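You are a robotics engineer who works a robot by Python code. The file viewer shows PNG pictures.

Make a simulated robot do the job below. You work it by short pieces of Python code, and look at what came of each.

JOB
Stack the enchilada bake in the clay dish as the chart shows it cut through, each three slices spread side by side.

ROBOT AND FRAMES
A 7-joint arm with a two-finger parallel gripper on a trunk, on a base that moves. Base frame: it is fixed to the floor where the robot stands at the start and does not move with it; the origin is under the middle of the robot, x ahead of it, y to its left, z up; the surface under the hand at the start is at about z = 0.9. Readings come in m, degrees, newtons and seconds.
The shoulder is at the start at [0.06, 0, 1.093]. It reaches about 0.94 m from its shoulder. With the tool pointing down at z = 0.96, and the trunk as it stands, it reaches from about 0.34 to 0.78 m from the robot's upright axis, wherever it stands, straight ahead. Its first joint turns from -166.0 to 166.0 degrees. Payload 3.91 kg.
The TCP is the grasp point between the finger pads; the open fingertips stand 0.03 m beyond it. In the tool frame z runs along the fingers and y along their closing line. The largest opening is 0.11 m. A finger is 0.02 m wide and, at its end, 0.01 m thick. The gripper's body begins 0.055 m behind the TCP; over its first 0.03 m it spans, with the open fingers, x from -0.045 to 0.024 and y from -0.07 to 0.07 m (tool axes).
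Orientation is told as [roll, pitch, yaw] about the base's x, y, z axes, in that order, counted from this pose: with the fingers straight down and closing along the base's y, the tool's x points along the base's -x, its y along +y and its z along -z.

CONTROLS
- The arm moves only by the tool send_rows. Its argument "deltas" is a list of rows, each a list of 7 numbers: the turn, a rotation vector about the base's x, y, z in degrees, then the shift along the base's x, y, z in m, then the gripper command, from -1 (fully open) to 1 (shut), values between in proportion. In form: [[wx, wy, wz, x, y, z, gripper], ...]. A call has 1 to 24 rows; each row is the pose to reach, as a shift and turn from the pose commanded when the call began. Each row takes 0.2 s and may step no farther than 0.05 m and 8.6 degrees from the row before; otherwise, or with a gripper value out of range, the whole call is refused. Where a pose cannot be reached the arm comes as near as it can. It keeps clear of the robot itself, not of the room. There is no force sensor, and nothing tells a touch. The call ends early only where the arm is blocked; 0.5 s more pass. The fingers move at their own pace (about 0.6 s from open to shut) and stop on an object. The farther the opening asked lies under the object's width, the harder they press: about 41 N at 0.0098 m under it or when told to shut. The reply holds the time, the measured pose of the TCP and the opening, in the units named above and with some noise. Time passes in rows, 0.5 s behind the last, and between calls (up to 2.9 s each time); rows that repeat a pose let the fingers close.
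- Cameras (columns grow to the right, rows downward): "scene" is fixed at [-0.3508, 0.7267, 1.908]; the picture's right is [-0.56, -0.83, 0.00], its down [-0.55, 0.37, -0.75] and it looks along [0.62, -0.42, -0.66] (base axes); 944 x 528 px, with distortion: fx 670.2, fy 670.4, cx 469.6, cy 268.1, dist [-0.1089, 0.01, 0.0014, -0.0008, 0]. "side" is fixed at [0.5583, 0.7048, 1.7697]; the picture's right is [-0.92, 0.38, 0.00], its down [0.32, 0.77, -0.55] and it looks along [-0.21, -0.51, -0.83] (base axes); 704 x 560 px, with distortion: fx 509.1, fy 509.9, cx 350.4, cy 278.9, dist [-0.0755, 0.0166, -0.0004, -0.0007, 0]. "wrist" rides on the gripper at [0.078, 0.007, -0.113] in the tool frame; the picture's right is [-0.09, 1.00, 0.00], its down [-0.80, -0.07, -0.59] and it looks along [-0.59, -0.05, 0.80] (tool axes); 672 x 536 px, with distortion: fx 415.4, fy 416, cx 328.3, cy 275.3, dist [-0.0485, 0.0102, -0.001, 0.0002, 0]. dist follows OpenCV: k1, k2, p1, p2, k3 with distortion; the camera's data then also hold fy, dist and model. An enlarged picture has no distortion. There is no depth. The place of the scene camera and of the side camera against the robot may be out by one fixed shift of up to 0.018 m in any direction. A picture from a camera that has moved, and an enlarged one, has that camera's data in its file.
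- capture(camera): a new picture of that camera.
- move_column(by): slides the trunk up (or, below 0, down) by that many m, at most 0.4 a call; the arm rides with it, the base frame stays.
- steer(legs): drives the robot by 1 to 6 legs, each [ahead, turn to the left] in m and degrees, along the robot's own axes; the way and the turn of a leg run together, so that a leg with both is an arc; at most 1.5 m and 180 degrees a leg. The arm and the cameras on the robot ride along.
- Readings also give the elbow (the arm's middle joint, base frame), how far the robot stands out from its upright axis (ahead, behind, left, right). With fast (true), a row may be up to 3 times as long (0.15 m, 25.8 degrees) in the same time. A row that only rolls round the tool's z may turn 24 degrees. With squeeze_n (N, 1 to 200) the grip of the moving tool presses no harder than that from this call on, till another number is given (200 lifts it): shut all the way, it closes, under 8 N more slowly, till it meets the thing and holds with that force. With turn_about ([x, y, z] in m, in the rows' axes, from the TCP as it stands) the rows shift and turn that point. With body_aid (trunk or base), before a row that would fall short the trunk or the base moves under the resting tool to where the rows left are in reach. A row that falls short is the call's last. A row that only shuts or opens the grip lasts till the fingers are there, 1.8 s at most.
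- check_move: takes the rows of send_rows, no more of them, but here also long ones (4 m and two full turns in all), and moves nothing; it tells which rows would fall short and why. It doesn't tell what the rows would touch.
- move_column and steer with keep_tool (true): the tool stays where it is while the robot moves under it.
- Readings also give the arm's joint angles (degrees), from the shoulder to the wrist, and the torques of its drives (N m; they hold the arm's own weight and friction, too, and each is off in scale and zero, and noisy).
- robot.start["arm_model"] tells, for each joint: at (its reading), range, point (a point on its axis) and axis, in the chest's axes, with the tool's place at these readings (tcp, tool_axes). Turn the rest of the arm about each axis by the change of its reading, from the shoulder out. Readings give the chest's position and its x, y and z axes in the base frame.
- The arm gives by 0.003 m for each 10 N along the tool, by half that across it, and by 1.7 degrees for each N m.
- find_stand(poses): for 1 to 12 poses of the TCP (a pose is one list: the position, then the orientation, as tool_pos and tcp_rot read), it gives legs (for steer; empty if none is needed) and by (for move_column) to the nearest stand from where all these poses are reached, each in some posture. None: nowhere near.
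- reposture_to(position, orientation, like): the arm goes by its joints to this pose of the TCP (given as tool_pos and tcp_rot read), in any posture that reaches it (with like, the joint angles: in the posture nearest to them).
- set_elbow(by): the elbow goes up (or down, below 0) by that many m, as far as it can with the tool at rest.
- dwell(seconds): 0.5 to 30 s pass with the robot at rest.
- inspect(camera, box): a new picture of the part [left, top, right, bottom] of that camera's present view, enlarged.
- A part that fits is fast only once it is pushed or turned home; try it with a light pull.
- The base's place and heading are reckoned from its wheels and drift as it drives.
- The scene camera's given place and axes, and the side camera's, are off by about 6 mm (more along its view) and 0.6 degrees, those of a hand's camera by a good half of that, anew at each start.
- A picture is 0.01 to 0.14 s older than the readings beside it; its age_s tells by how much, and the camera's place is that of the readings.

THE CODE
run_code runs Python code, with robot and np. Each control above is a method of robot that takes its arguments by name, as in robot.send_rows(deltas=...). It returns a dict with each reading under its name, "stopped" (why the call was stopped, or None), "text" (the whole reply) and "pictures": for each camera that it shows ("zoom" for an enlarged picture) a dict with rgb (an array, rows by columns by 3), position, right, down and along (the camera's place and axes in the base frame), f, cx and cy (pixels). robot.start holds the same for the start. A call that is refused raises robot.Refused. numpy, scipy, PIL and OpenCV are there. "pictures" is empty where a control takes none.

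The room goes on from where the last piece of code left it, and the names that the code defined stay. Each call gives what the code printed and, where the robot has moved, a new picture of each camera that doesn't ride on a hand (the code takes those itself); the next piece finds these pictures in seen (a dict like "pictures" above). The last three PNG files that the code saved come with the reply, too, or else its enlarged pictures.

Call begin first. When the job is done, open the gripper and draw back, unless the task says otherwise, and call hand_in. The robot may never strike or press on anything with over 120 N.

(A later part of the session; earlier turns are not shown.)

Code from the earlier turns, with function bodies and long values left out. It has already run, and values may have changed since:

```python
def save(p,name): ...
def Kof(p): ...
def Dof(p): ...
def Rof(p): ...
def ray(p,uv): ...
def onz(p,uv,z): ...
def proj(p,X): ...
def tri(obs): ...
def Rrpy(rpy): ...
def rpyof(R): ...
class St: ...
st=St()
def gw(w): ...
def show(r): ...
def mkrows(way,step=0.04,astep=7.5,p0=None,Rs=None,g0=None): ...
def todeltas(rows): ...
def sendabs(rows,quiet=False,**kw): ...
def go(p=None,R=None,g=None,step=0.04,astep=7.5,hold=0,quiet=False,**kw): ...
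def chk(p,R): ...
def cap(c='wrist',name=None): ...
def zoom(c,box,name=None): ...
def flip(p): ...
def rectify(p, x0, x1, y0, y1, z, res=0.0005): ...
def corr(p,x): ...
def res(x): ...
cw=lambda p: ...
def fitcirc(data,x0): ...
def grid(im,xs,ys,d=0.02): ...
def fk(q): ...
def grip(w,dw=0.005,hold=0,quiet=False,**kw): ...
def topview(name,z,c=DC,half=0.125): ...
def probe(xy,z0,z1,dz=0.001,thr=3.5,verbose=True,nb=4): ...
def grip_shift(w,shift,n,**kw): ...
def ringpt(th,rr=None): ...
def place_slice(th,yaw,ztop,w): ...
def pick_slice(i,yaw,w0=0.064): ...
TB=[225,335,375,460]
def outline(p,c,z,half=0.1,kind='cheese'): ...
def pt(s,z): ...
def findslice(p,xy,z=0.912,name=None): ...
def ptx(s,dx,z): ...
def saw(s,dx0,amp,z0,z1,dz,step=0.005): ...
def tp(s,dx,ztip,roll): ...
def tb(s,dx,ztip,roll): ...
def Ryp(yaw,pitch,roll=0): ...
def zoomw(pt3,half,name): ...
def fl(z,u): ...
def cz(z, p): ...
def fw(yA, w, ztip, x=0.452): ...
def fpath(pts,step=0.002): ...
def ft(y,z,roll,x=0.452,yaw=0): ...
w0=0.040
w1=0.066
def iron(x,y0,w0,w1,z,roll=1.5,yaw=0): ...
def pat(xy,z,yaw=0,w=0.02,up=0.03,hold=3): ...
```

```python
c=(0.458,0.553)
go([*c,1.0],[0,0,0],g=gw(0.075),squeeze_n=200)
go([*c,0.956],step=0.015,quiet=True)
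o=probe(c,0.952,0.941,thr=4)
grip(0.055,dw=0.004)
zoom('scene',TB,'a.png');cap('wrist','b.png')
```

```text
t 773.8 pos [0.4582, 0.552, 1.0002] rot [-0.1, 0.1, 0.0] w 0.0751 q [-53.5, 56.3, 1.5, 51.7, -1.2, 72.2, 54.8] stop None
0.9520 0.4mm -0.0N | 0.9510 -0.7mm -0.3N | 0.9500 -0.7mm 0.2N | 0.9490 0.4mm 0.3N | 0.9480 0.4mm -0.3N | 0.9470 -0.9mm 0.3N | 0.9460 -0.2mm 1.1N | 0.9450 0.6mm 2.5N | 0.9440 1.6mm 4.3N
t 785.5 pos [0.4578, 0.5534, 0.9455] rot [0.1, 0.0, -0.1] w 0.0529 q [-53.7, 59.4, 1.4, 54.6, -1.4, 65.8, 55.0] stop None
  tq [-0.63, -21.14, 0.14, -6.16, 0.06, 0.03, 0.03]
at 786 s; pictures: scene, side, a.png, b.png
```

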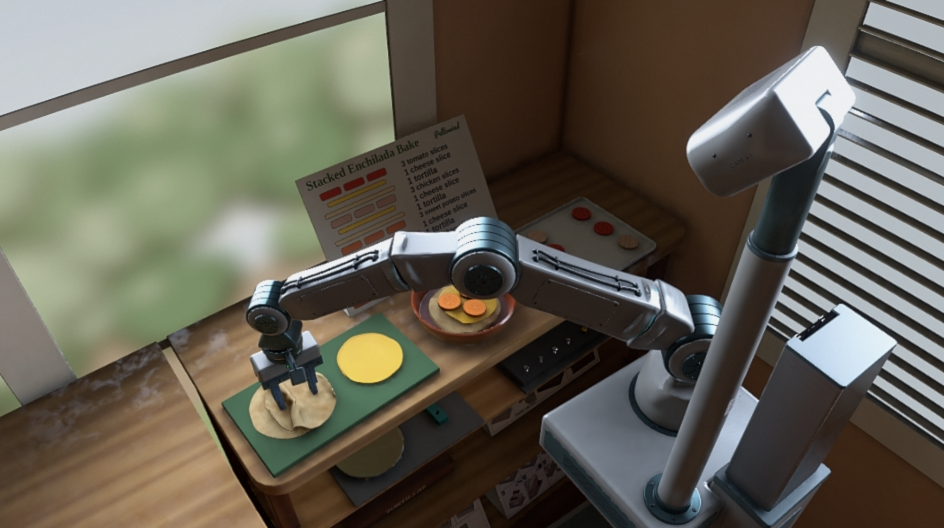

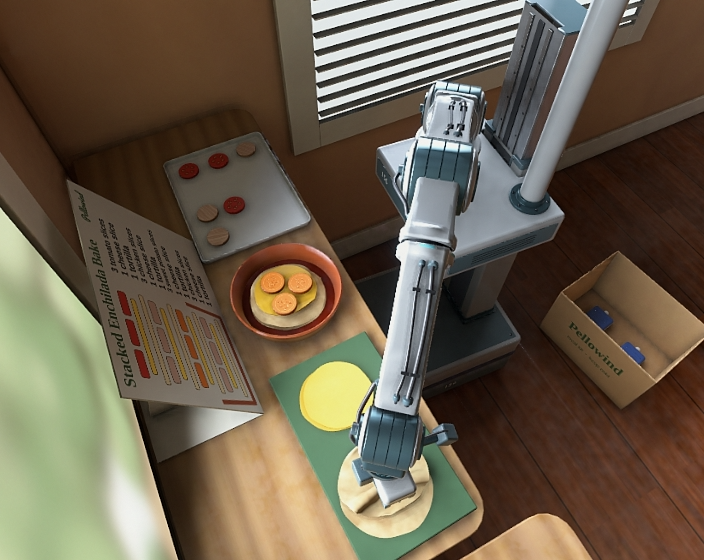

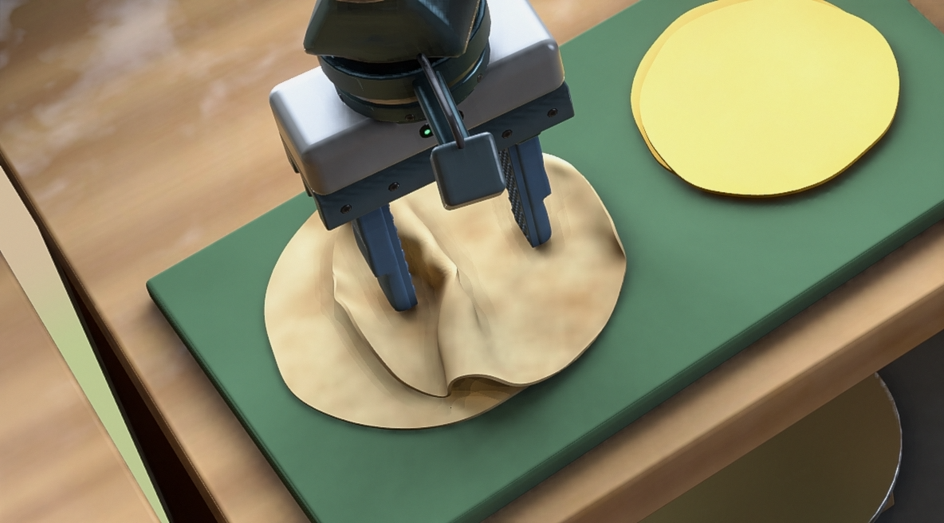

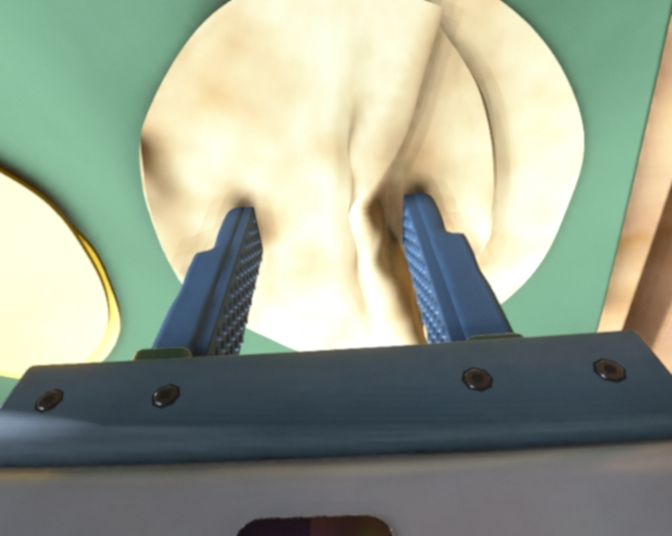

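```python
grip(0.033,dw=0.004)
zoom('scene',TB,'a.png');cap('wrist','b.png');zoom('side',[325,425,465,550],'c.png')
```

```text
t 787.0 pos [0.4578, 0.5535, 0.9455] rot [0.1, 0.0, -0.1] w 0.0331 q [-53.7, 59.4, 1.3, 54.7, -1.4, 65.8, 55.1] stop None
  tq [-0.93, -21.34, 0.27, -6.46, 0.03, 0.04, -0.03]
at 787 s; pictures: scene, side, a.png, b.png, c.png
```

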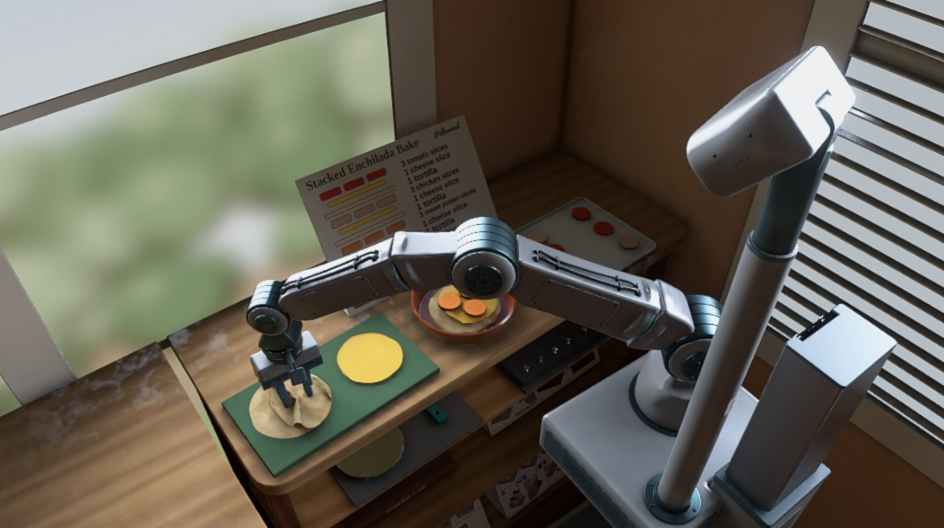

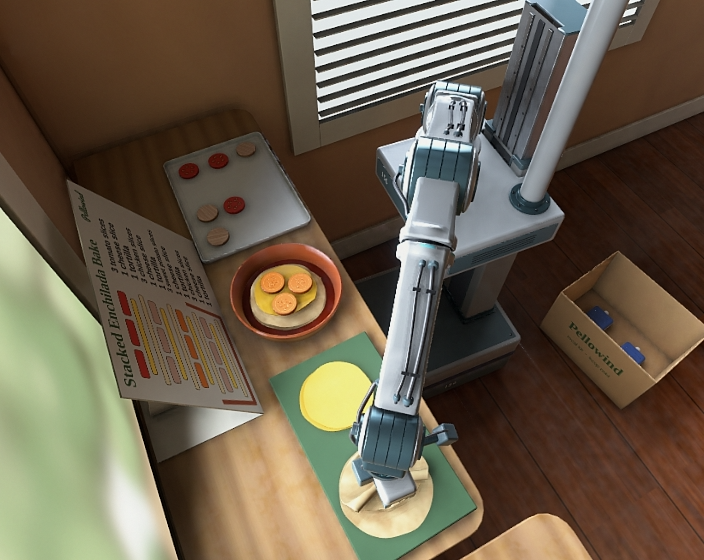

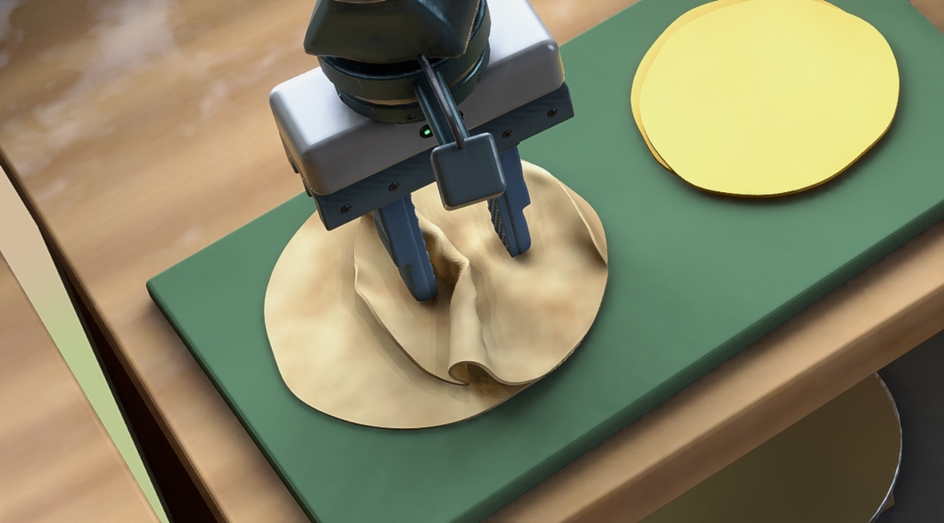

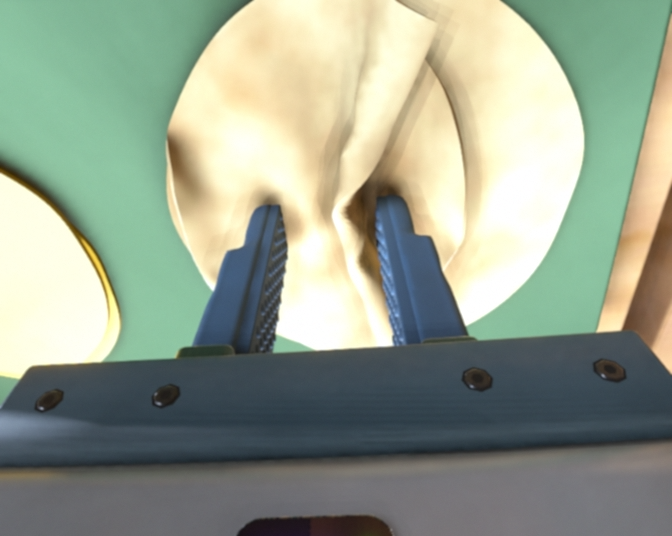

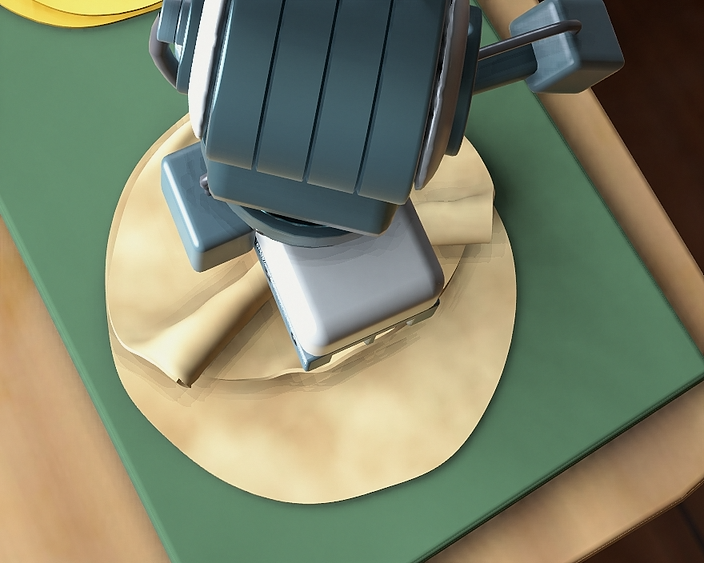

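```python
grip(0.070,dw=0.004,quiet=True)
go([st.p[0],st.p[1],0.945],quiet=True)
grip(0.078,dw=0.004,hold=2)
zoom('scene',TB,'a.png')
go([st.p[0],st.p[1],0.96],step=0.005,quiet=True)
go([0.425,0.545,1.04],[0,0,0],g=-1)
p0=topview('b.png',0.917,c=(0.455,0.56),half=0.11)
zoom('scene',TB,'c.png')
```

```text
t 795.9 pos [0.457, 0.5525, 0.9456] rot [0.0, -0.1, 0.0] w 0.0778 q [-53.8, 59.3, 1.3, 54.9, -1.5, 65.7, 55.0] stop None
  tq [-0.81, -22.15, 0.17, -6.59, 0.06, 0.13, 0.02]
t 798.1 pos [0.425, 0.5455, 1.0393] rot [0.0, -0.1, 0.0] w 0.11 q [-55.6, 48.9, 1.4, 59.3, -1.3, 71.6, 57.0] stop None
at 798 s; pictures: scene, side, a.png, b.png, c.png
```

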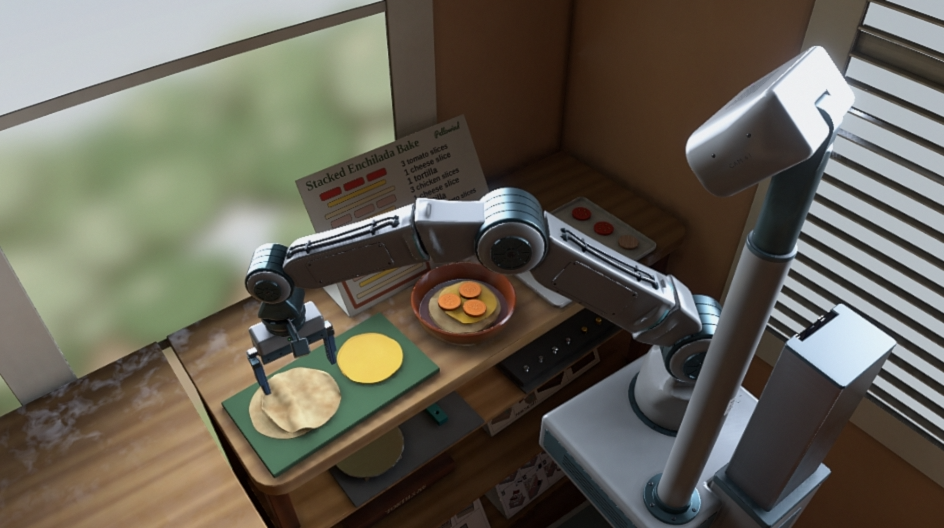

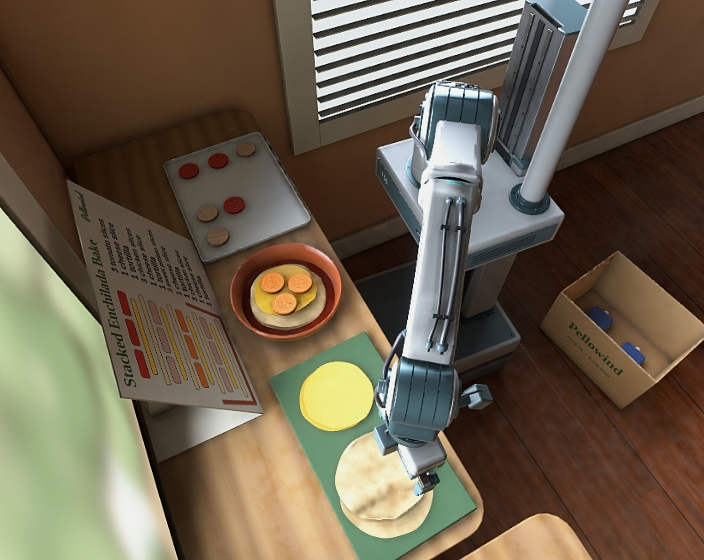

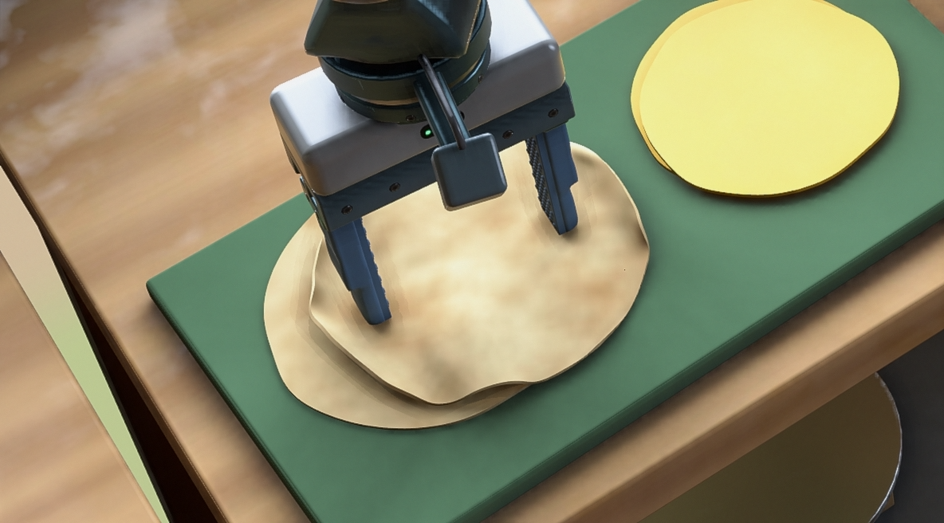

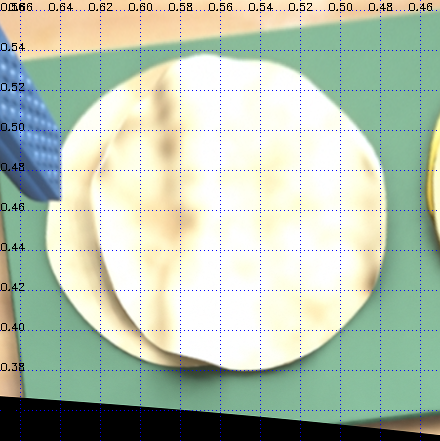

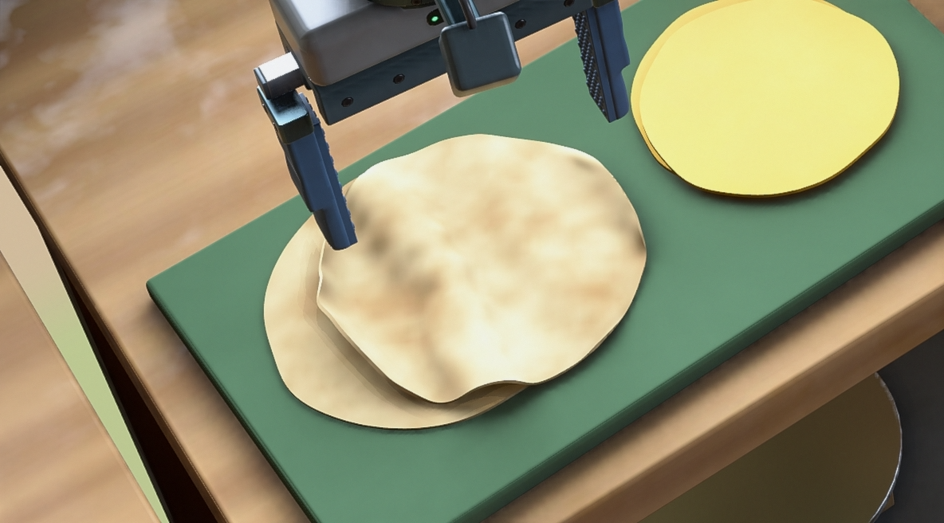

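```python
def fpath(pts,step=0.002,x=0.458):
    rows=[];P=np.array(pts,float)
    for a,b in zip(P[:-1],P[1:]):
        n=max(1,int(np.ceil(np.abs(b-a).max()/step)))
        rows+=[fw(*(a+(b-a)*i/n),x=x) for i in range(1,n+1)]
    return sendabs(rows)
sendabs(mkrows([fw(0.637,0.09,0.96,x=0.458)],step=0.025),quiet=True)
sendabs(mkrows([fw(0.637,0.09,0.925,x=0.458)],step=0.01),quiet=True)
sendabs(mkrows([fw(0.637,0.09,0.9155,x=0.458)],step=0.003),quiet=True)
fpath([(0.637,0.09,0.9155),(0.621,0.074,0.9155)],step=0.003)
zoom('scene',TB,'a.png')
fpath([(0.621,0.074,0.9155),(0.617,0.070,0.917),(0.611,0.066,0.924),(0.603,0.058,0.930),(0.595,0.05,0.933)],step=0.003)
zoom('scene',TB,'b.png'); cap('wrist','c.png')
```

```text
t 803.3 pos [0.4582, 0.5846, 0.9455] rot [-0.1, 0.2, -0.2] w 0.0739 q [-55.2, 65.8, 1.4, 41.6, -1.2, 72.8, 56.2] stop None
t 805.7 pos [0.4577, 0.5695, 0.9617] rot [0.2, -0.1, 0.0] w 0.0497 q [-54.5, 61.1, 1.4, 48.4, -1.2, 70.2, 55.6] stop None
at 806 s; pictures: scene, side, a.png, b.png, c.png
```

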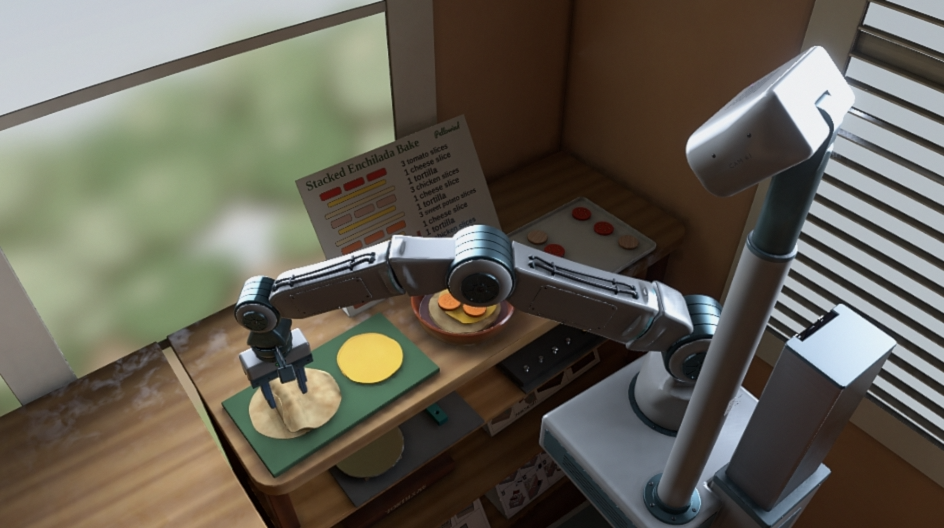

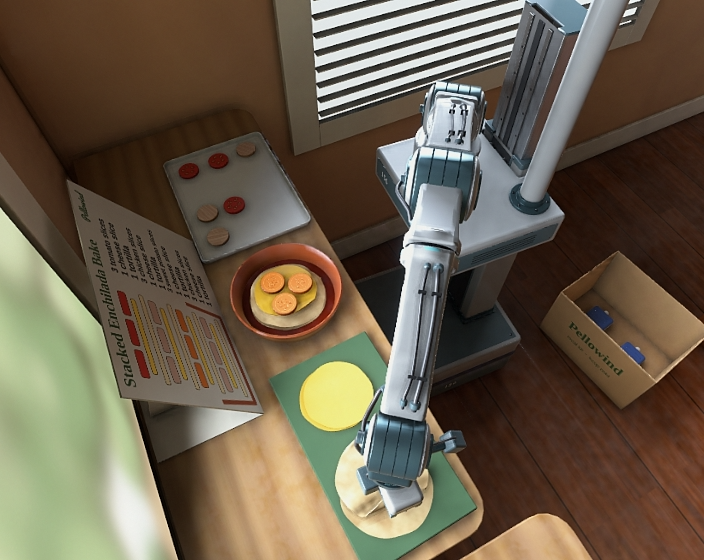

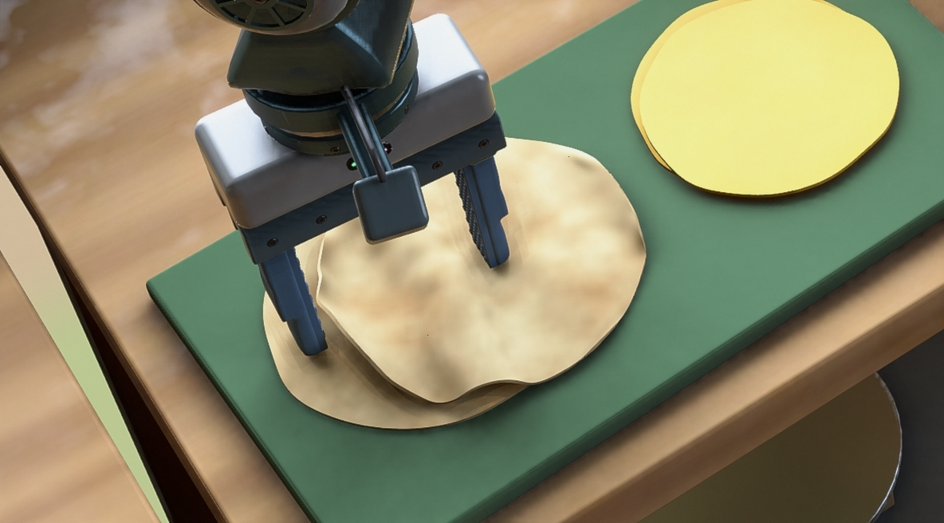

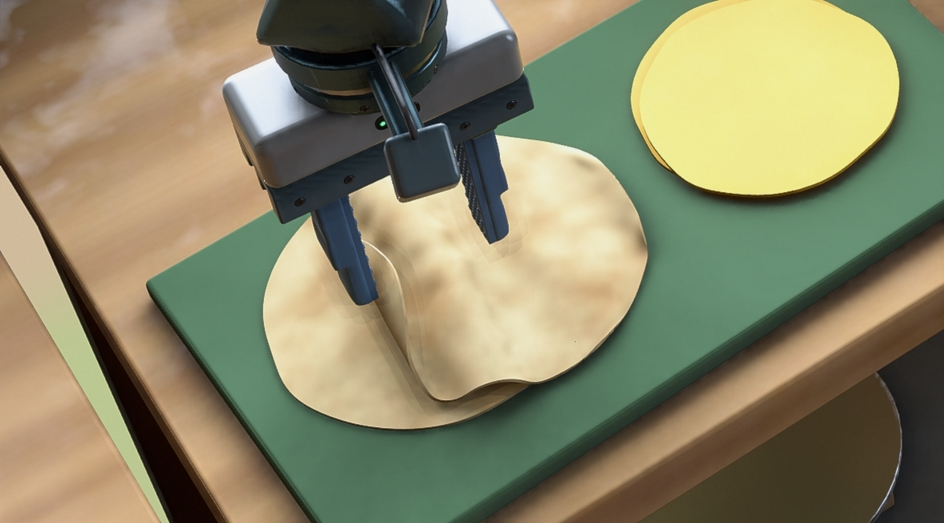

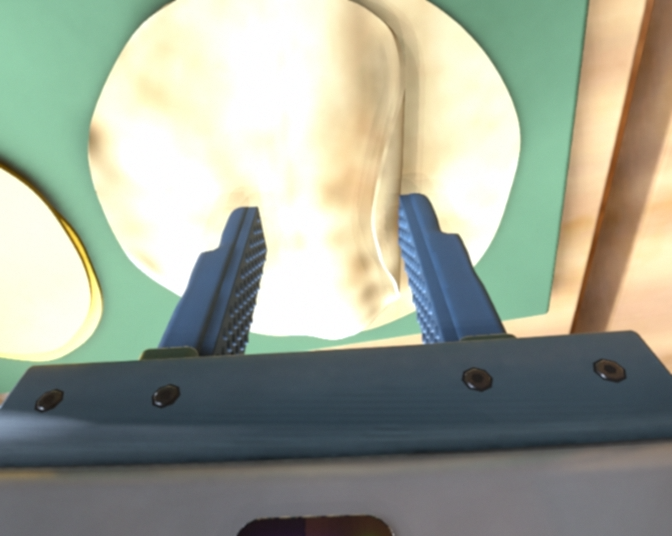

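```python
fpath([(0.595,0.05,0.933),(0.597,0.025,0.931),(0.597,0.008,0.931),(0.597,0.001,0.931)],step=0.004)
go(hold=2)
zoom('scene',TB,'a.png')
sendabs(mkrows([ft(0.592,0.945,0,x=0.458),ft(0.578,0.975,0,x=0.458)],step=0.007))
zoom('scene',TB,'b.png'); cap('wrist','c.png')
```

```text
t 808.9 pos [0.4573, 0.5981, 0.96] rot [0.0, -0.1, -0.1] w 0.0017 q [-55.9, 68.2, 1.3, 34.3, -1.3, 77.6, 56.8] stop None
t 809.6 pos [0.4575, 0.5979, 0.9602] rot [0.1, -0.1, -0.1] w 0.0017 q [-55.9, 68.1, 1.3, 34.3, -1.3, 77.6, 56.8] stop None
t 811.6 pos [0.4574, 0.5774, 1.0037] rot [0.1, -0.1, -0.1] w 0.0017 q [-55.0, 61.4, 1.3, 40.8, -1.2, 77.8, 56.0] stop None
at 812 s; pictures: scene, side, a.png, b.png, c.png
```

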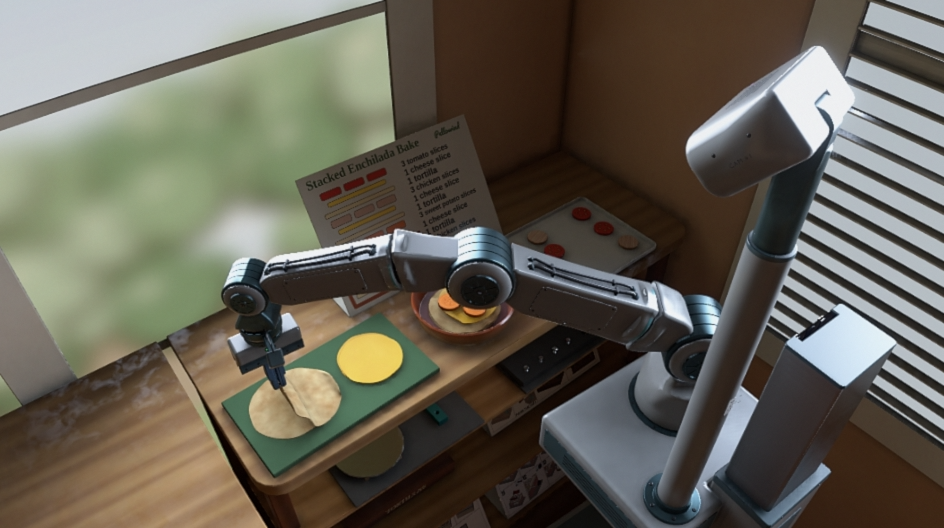

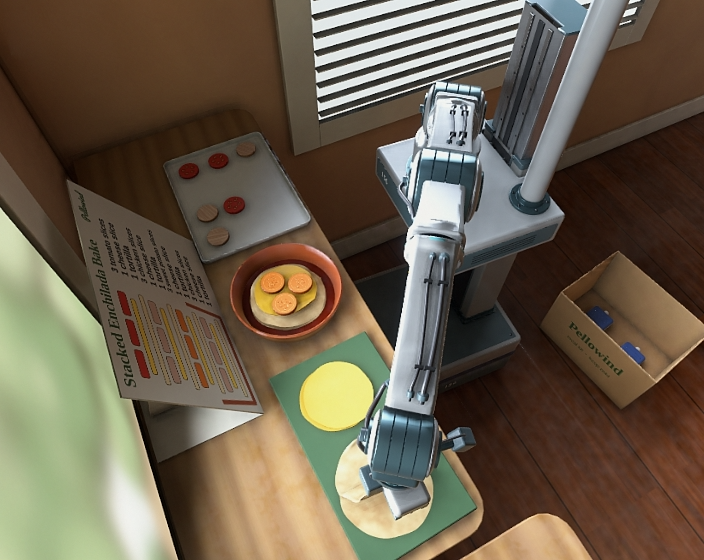

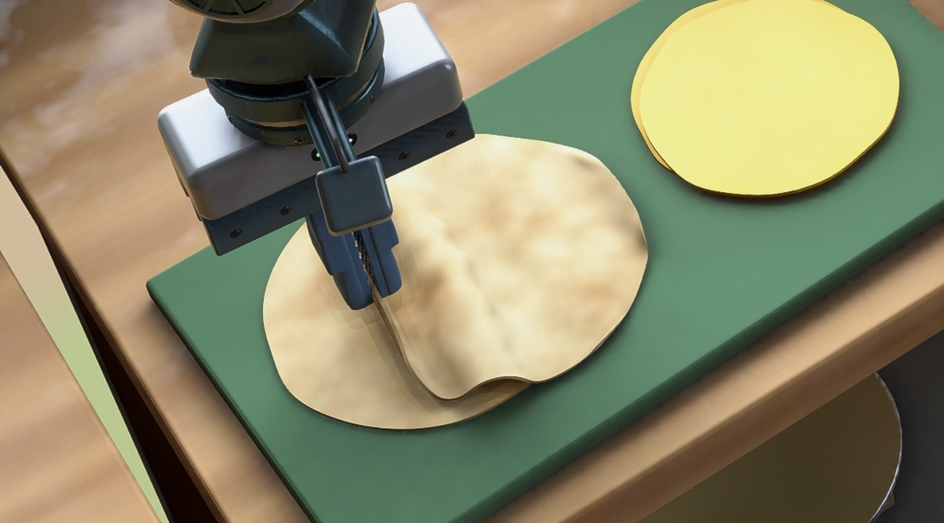

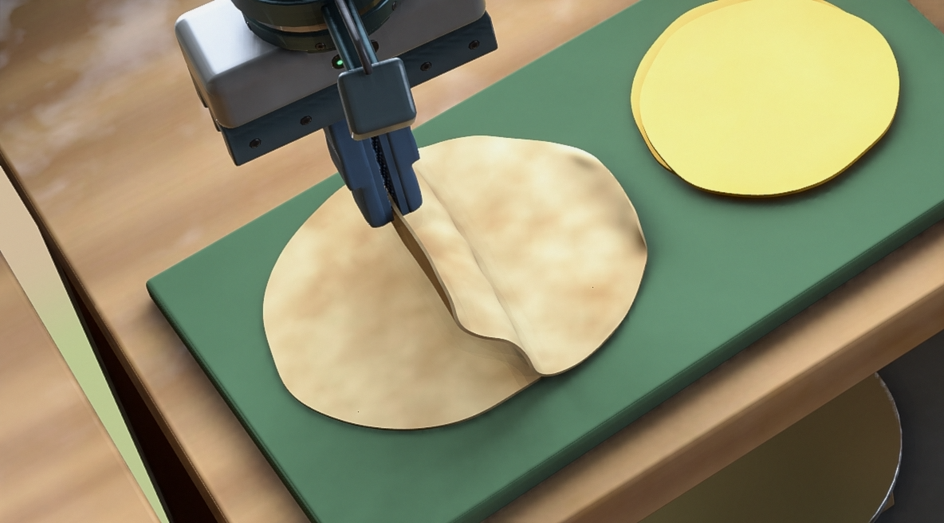

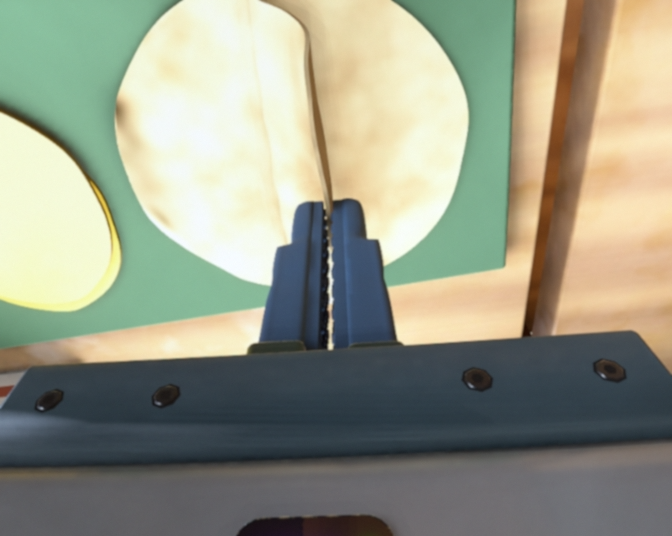

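```python
sendabs(mkrows([ft(0.568,1.0,0,x=0.458),ft(0.55,1.035,0,x=0.458),ft(0.53,1.06,0,x=0.458),ft(0.515,1.10,0,x=0.458)],step=0.010))
a=zoom('scene',[200,270,400,450],'a.png'); b=cap('wrist','b.png'); zoom('side',[305,385,465,550],'c.png')
```

```text
t 815.5 pos [0.4569, 0.5165, 1.1287] rot [0.1, -0.1, -0.1] w 0.0017 q [-51.8, 45.8, 1.4, 50.4, -1.0, 83.8, 53.0] stop None
at 817 s; pictures: scene, side, a.png, b.png, c.png
```

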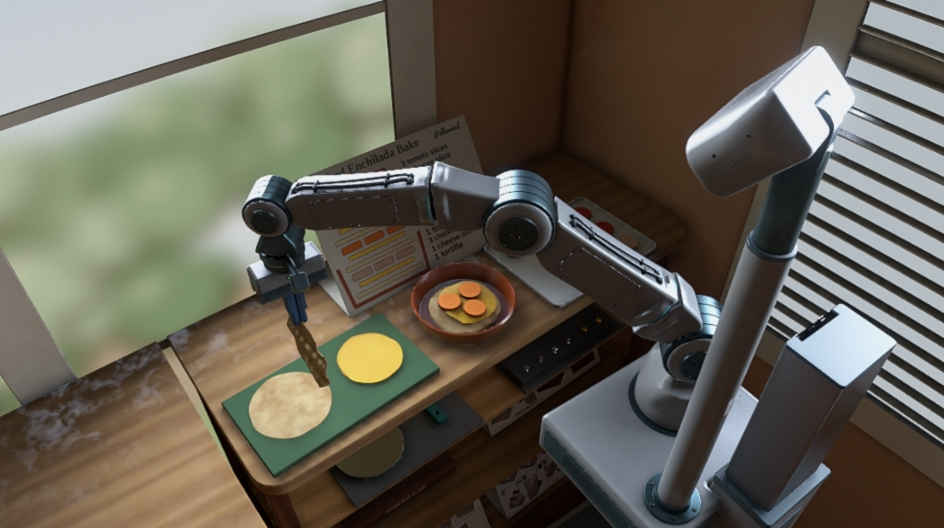

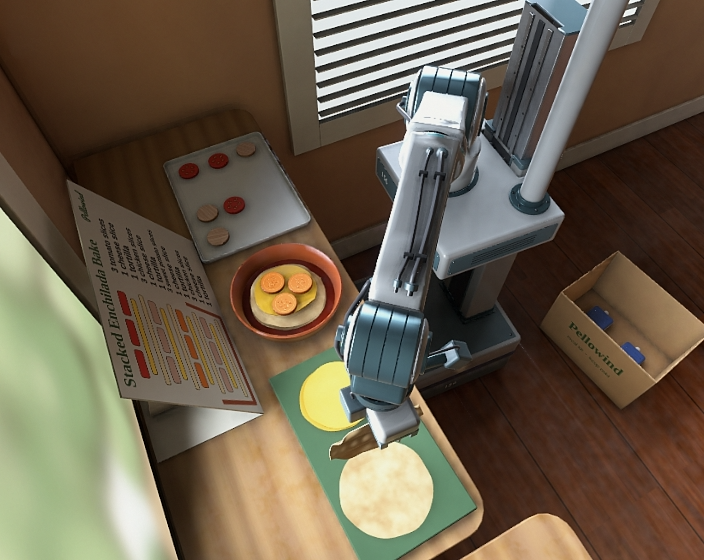

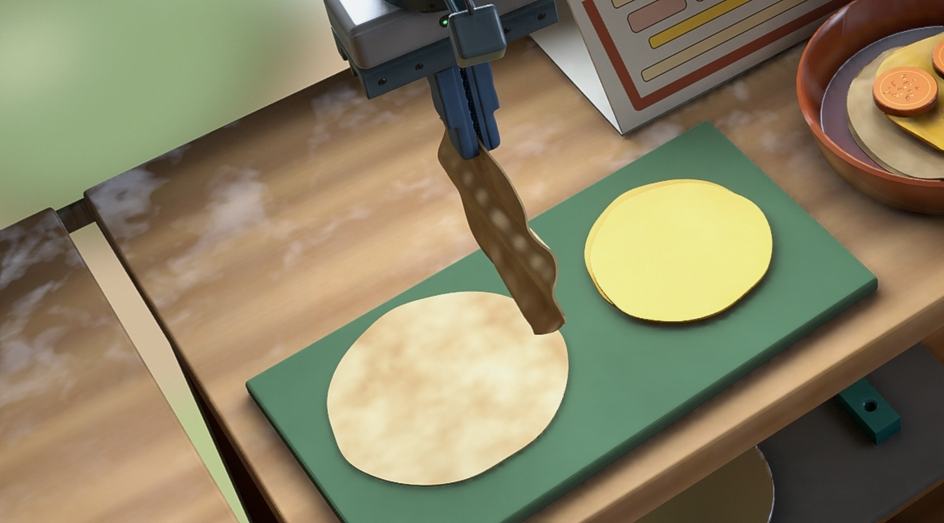

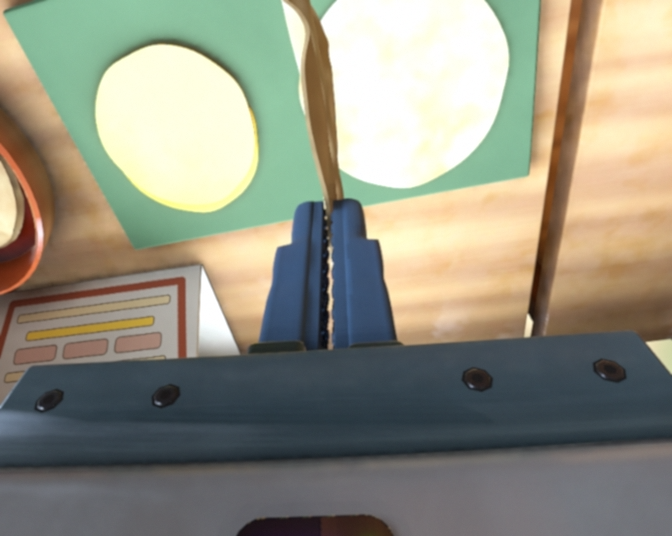

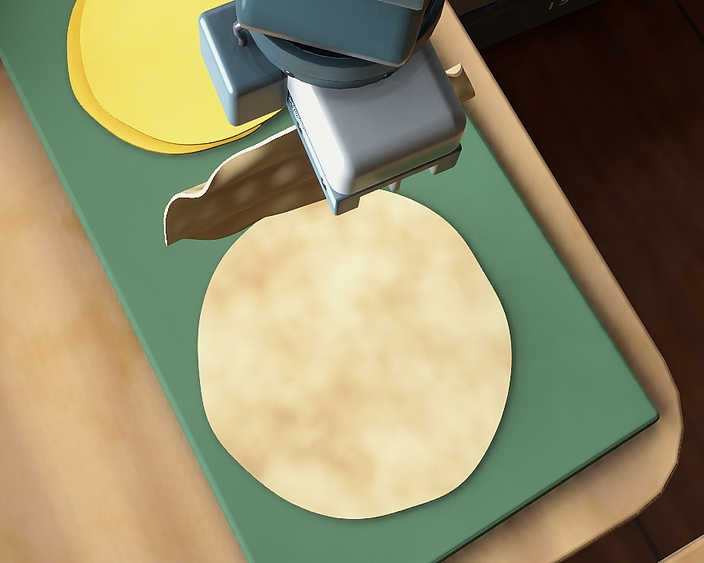

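```python
X=0.4885
sendabs(mkrows([ft(0.50,1.125,0,x=0.46),ft(0.45,1.125,0,x=0.465)],step=0.015)+mkrows([ft(0.14,1.125,0,x=X)],step=0.025,p0=ft(0.45,1.125,0,x=0.465)[0])+mkrows([ft(0.101,1.125,0,x=X)],step=0.01,p0=ft(0.14,1.125,0,x=X)[0]))
print(chk(*ft(0.231,0.942,-45,x=X)[:2]))
sendabs(mkrows([ft(0.101,1.075,0,x=X)],step=0.01))
a=zoom('scene',[380,200,560,360],'a.png'); b=cap('wrist','b.png'); zoom('side',[215,225,360,345],'c.png')
```

```text
t 822.6 pos [0.4862, 0.1007, 1.1542] rot [0.1, -0.1, -0.1] w 0.0017 q [-19.6, 10.1, -7.3, 103.7, 1.4, 66.3, 11.9] stop None
every row is in reach
t 824.4 pos [0.4865, 0.1011, 1.104] rot [0.1, -0.1, -0.1] w 0.0017 q [-19.4, 12.8, -7.0, 108.8, 1.8, 58.5, 11.7] stop None
at 826 s; pictures: scene, side, a.png, b.png, c.png
```

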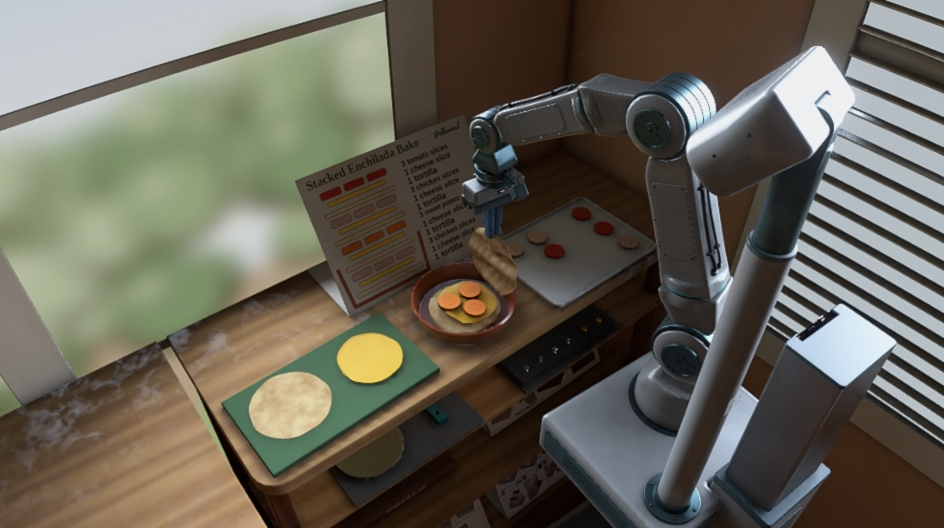

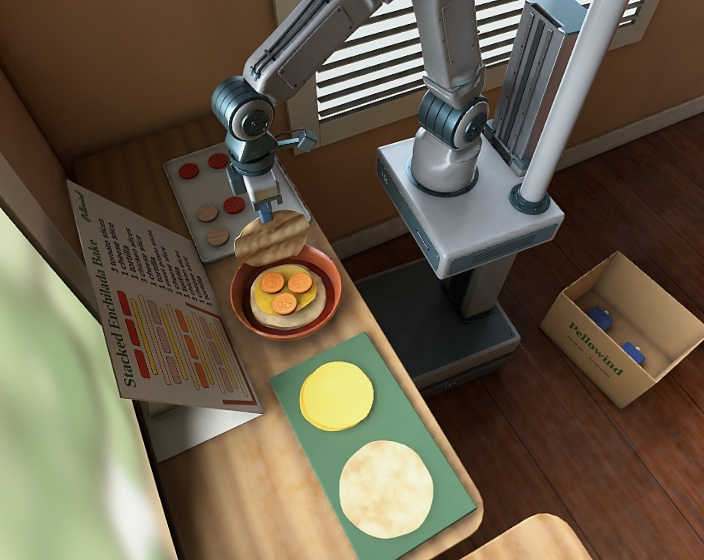

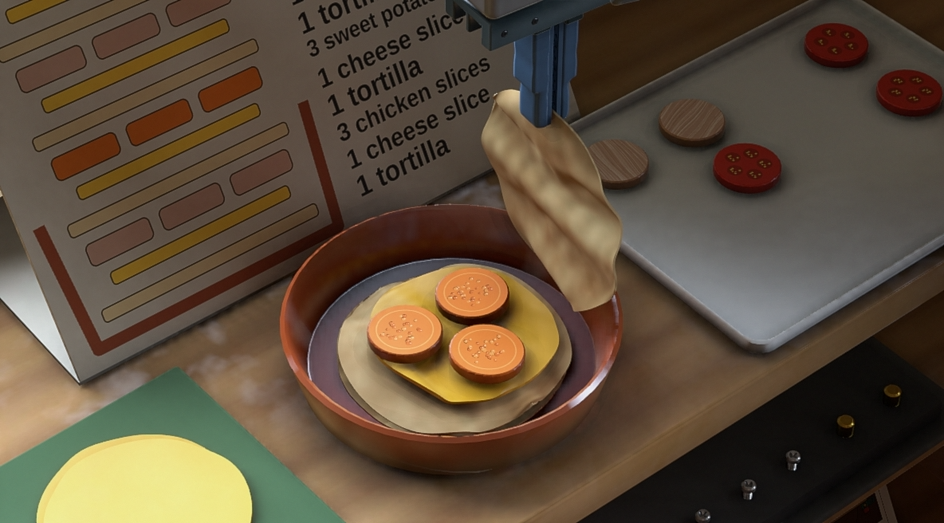

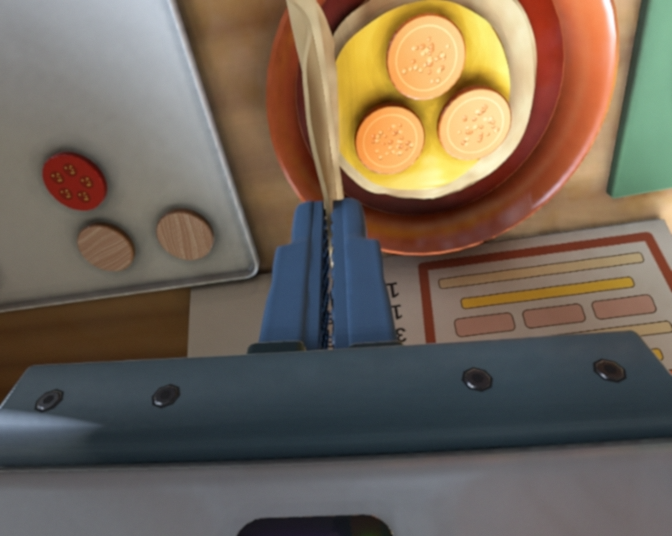

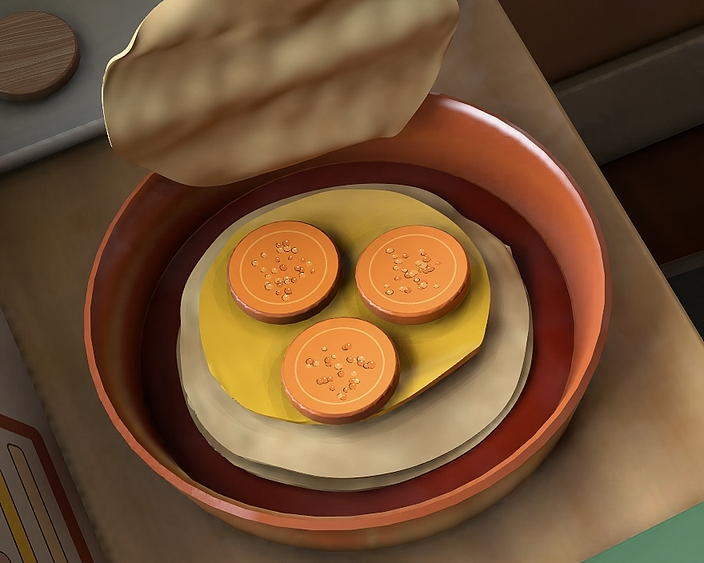

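```python
sendabs(mkrows([ft(0.108,1.07,0,x=X+0.001),ft(0.110,1.060,0,x=X+0.001),ft(0.118,1.053,-3,x=X+0.001),ft(0.133,1.043,-8,x=X+0.001)],step=0.005,astep=2))
a=zoom('scene',[380,200,560,360],'a.png'); b=cap('wrist','b.png'); zoom('side',[215,225,360,345],'c.png')
```

```text
t 830.2 pos [0.4899, 0.1371, 1.0719] rot [-7.8, 0.0, 0.0] w 0.0017 q [-26.7, 18.1, -6.8, 107.4, -6.3, 57.5, 23.9] stop None
at 830 s; pictures: scene, side, a.png, b.png, c.png
```

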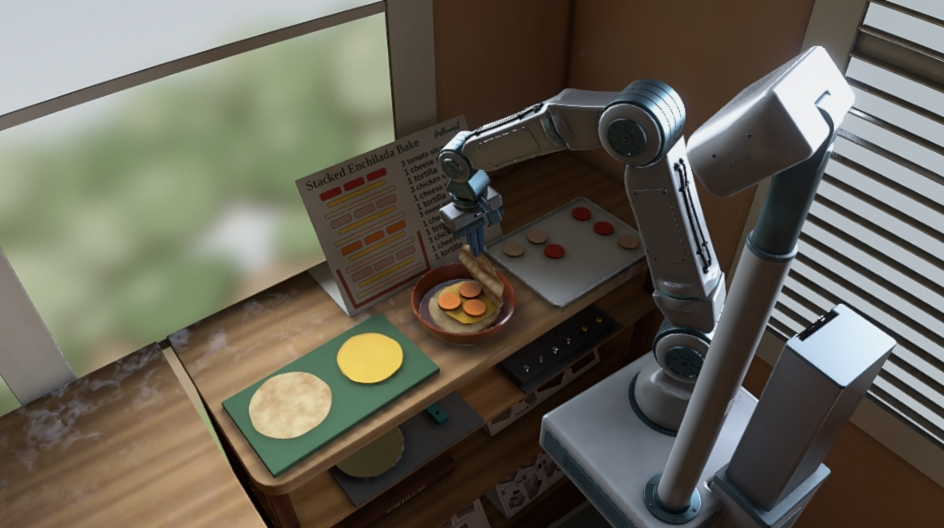

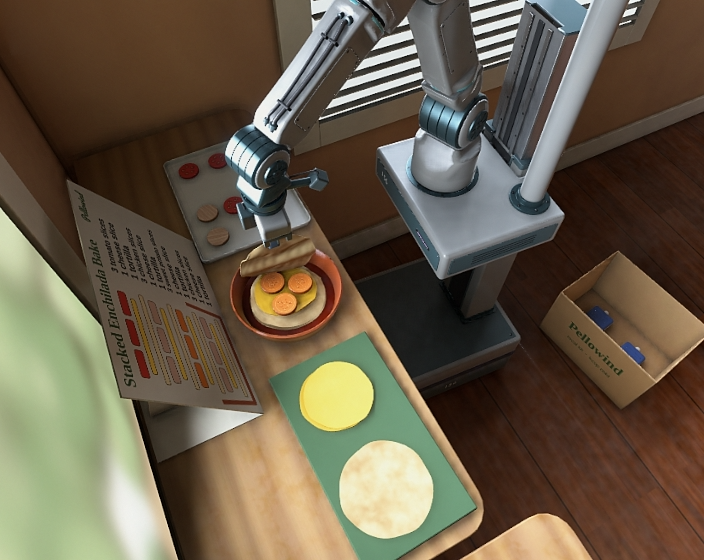

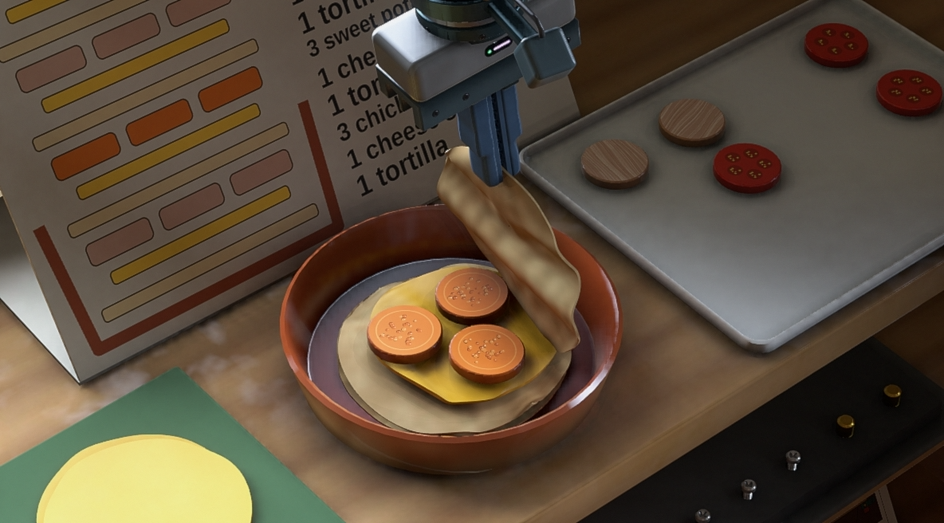

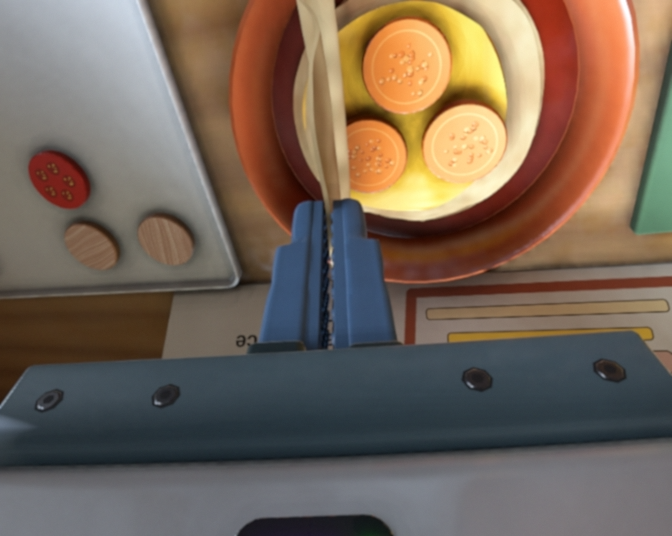

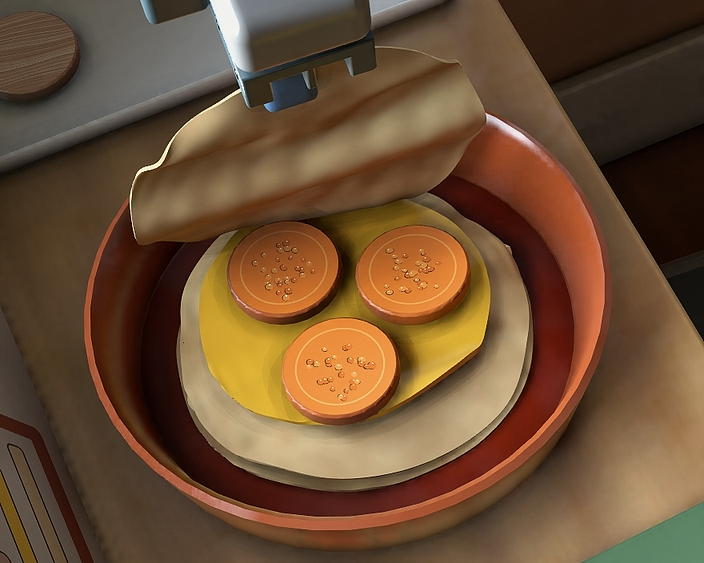

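```python
X1=X+0.001
sendabs(mkrows([ft(0.145,1.03,-12,x=X1),ft(0.168,1.012,-22,x=X1),ft(0.192,0.990,-32,x=X1)],step=0.005,astep=2))
zoom('scene',[380,200,560,360],'a.png')
sendabs(mkrows([ft(0.212,0.968,-40,x=X1),ft(0.225,0.952,-45,x=X1)],step=0.005,astep=2))
zoom('scene',[380,220,560,360],'b.png'); b=cap('wrist','c.png')
```

```text
t 834.7 pos [0.4892, 0.2073, 1.0139] rot [-32.1, 0.0, 0.0] w 0.0017 q [-43.3, 34.6, -9.5, 96.9, -22.1, 69.6, 46.3] stop None
t 837.7 pos [0.4892, 0.2463, 0.9719] rot [-45.0, -0.3, -0.1] w 0.0017 q [-49.6, 47.1, -10.9, 87.1, -25.6, 79.0, 52.6] stop None
at 838 s; pictures: scene, side, a.png, b.png, c.png
```

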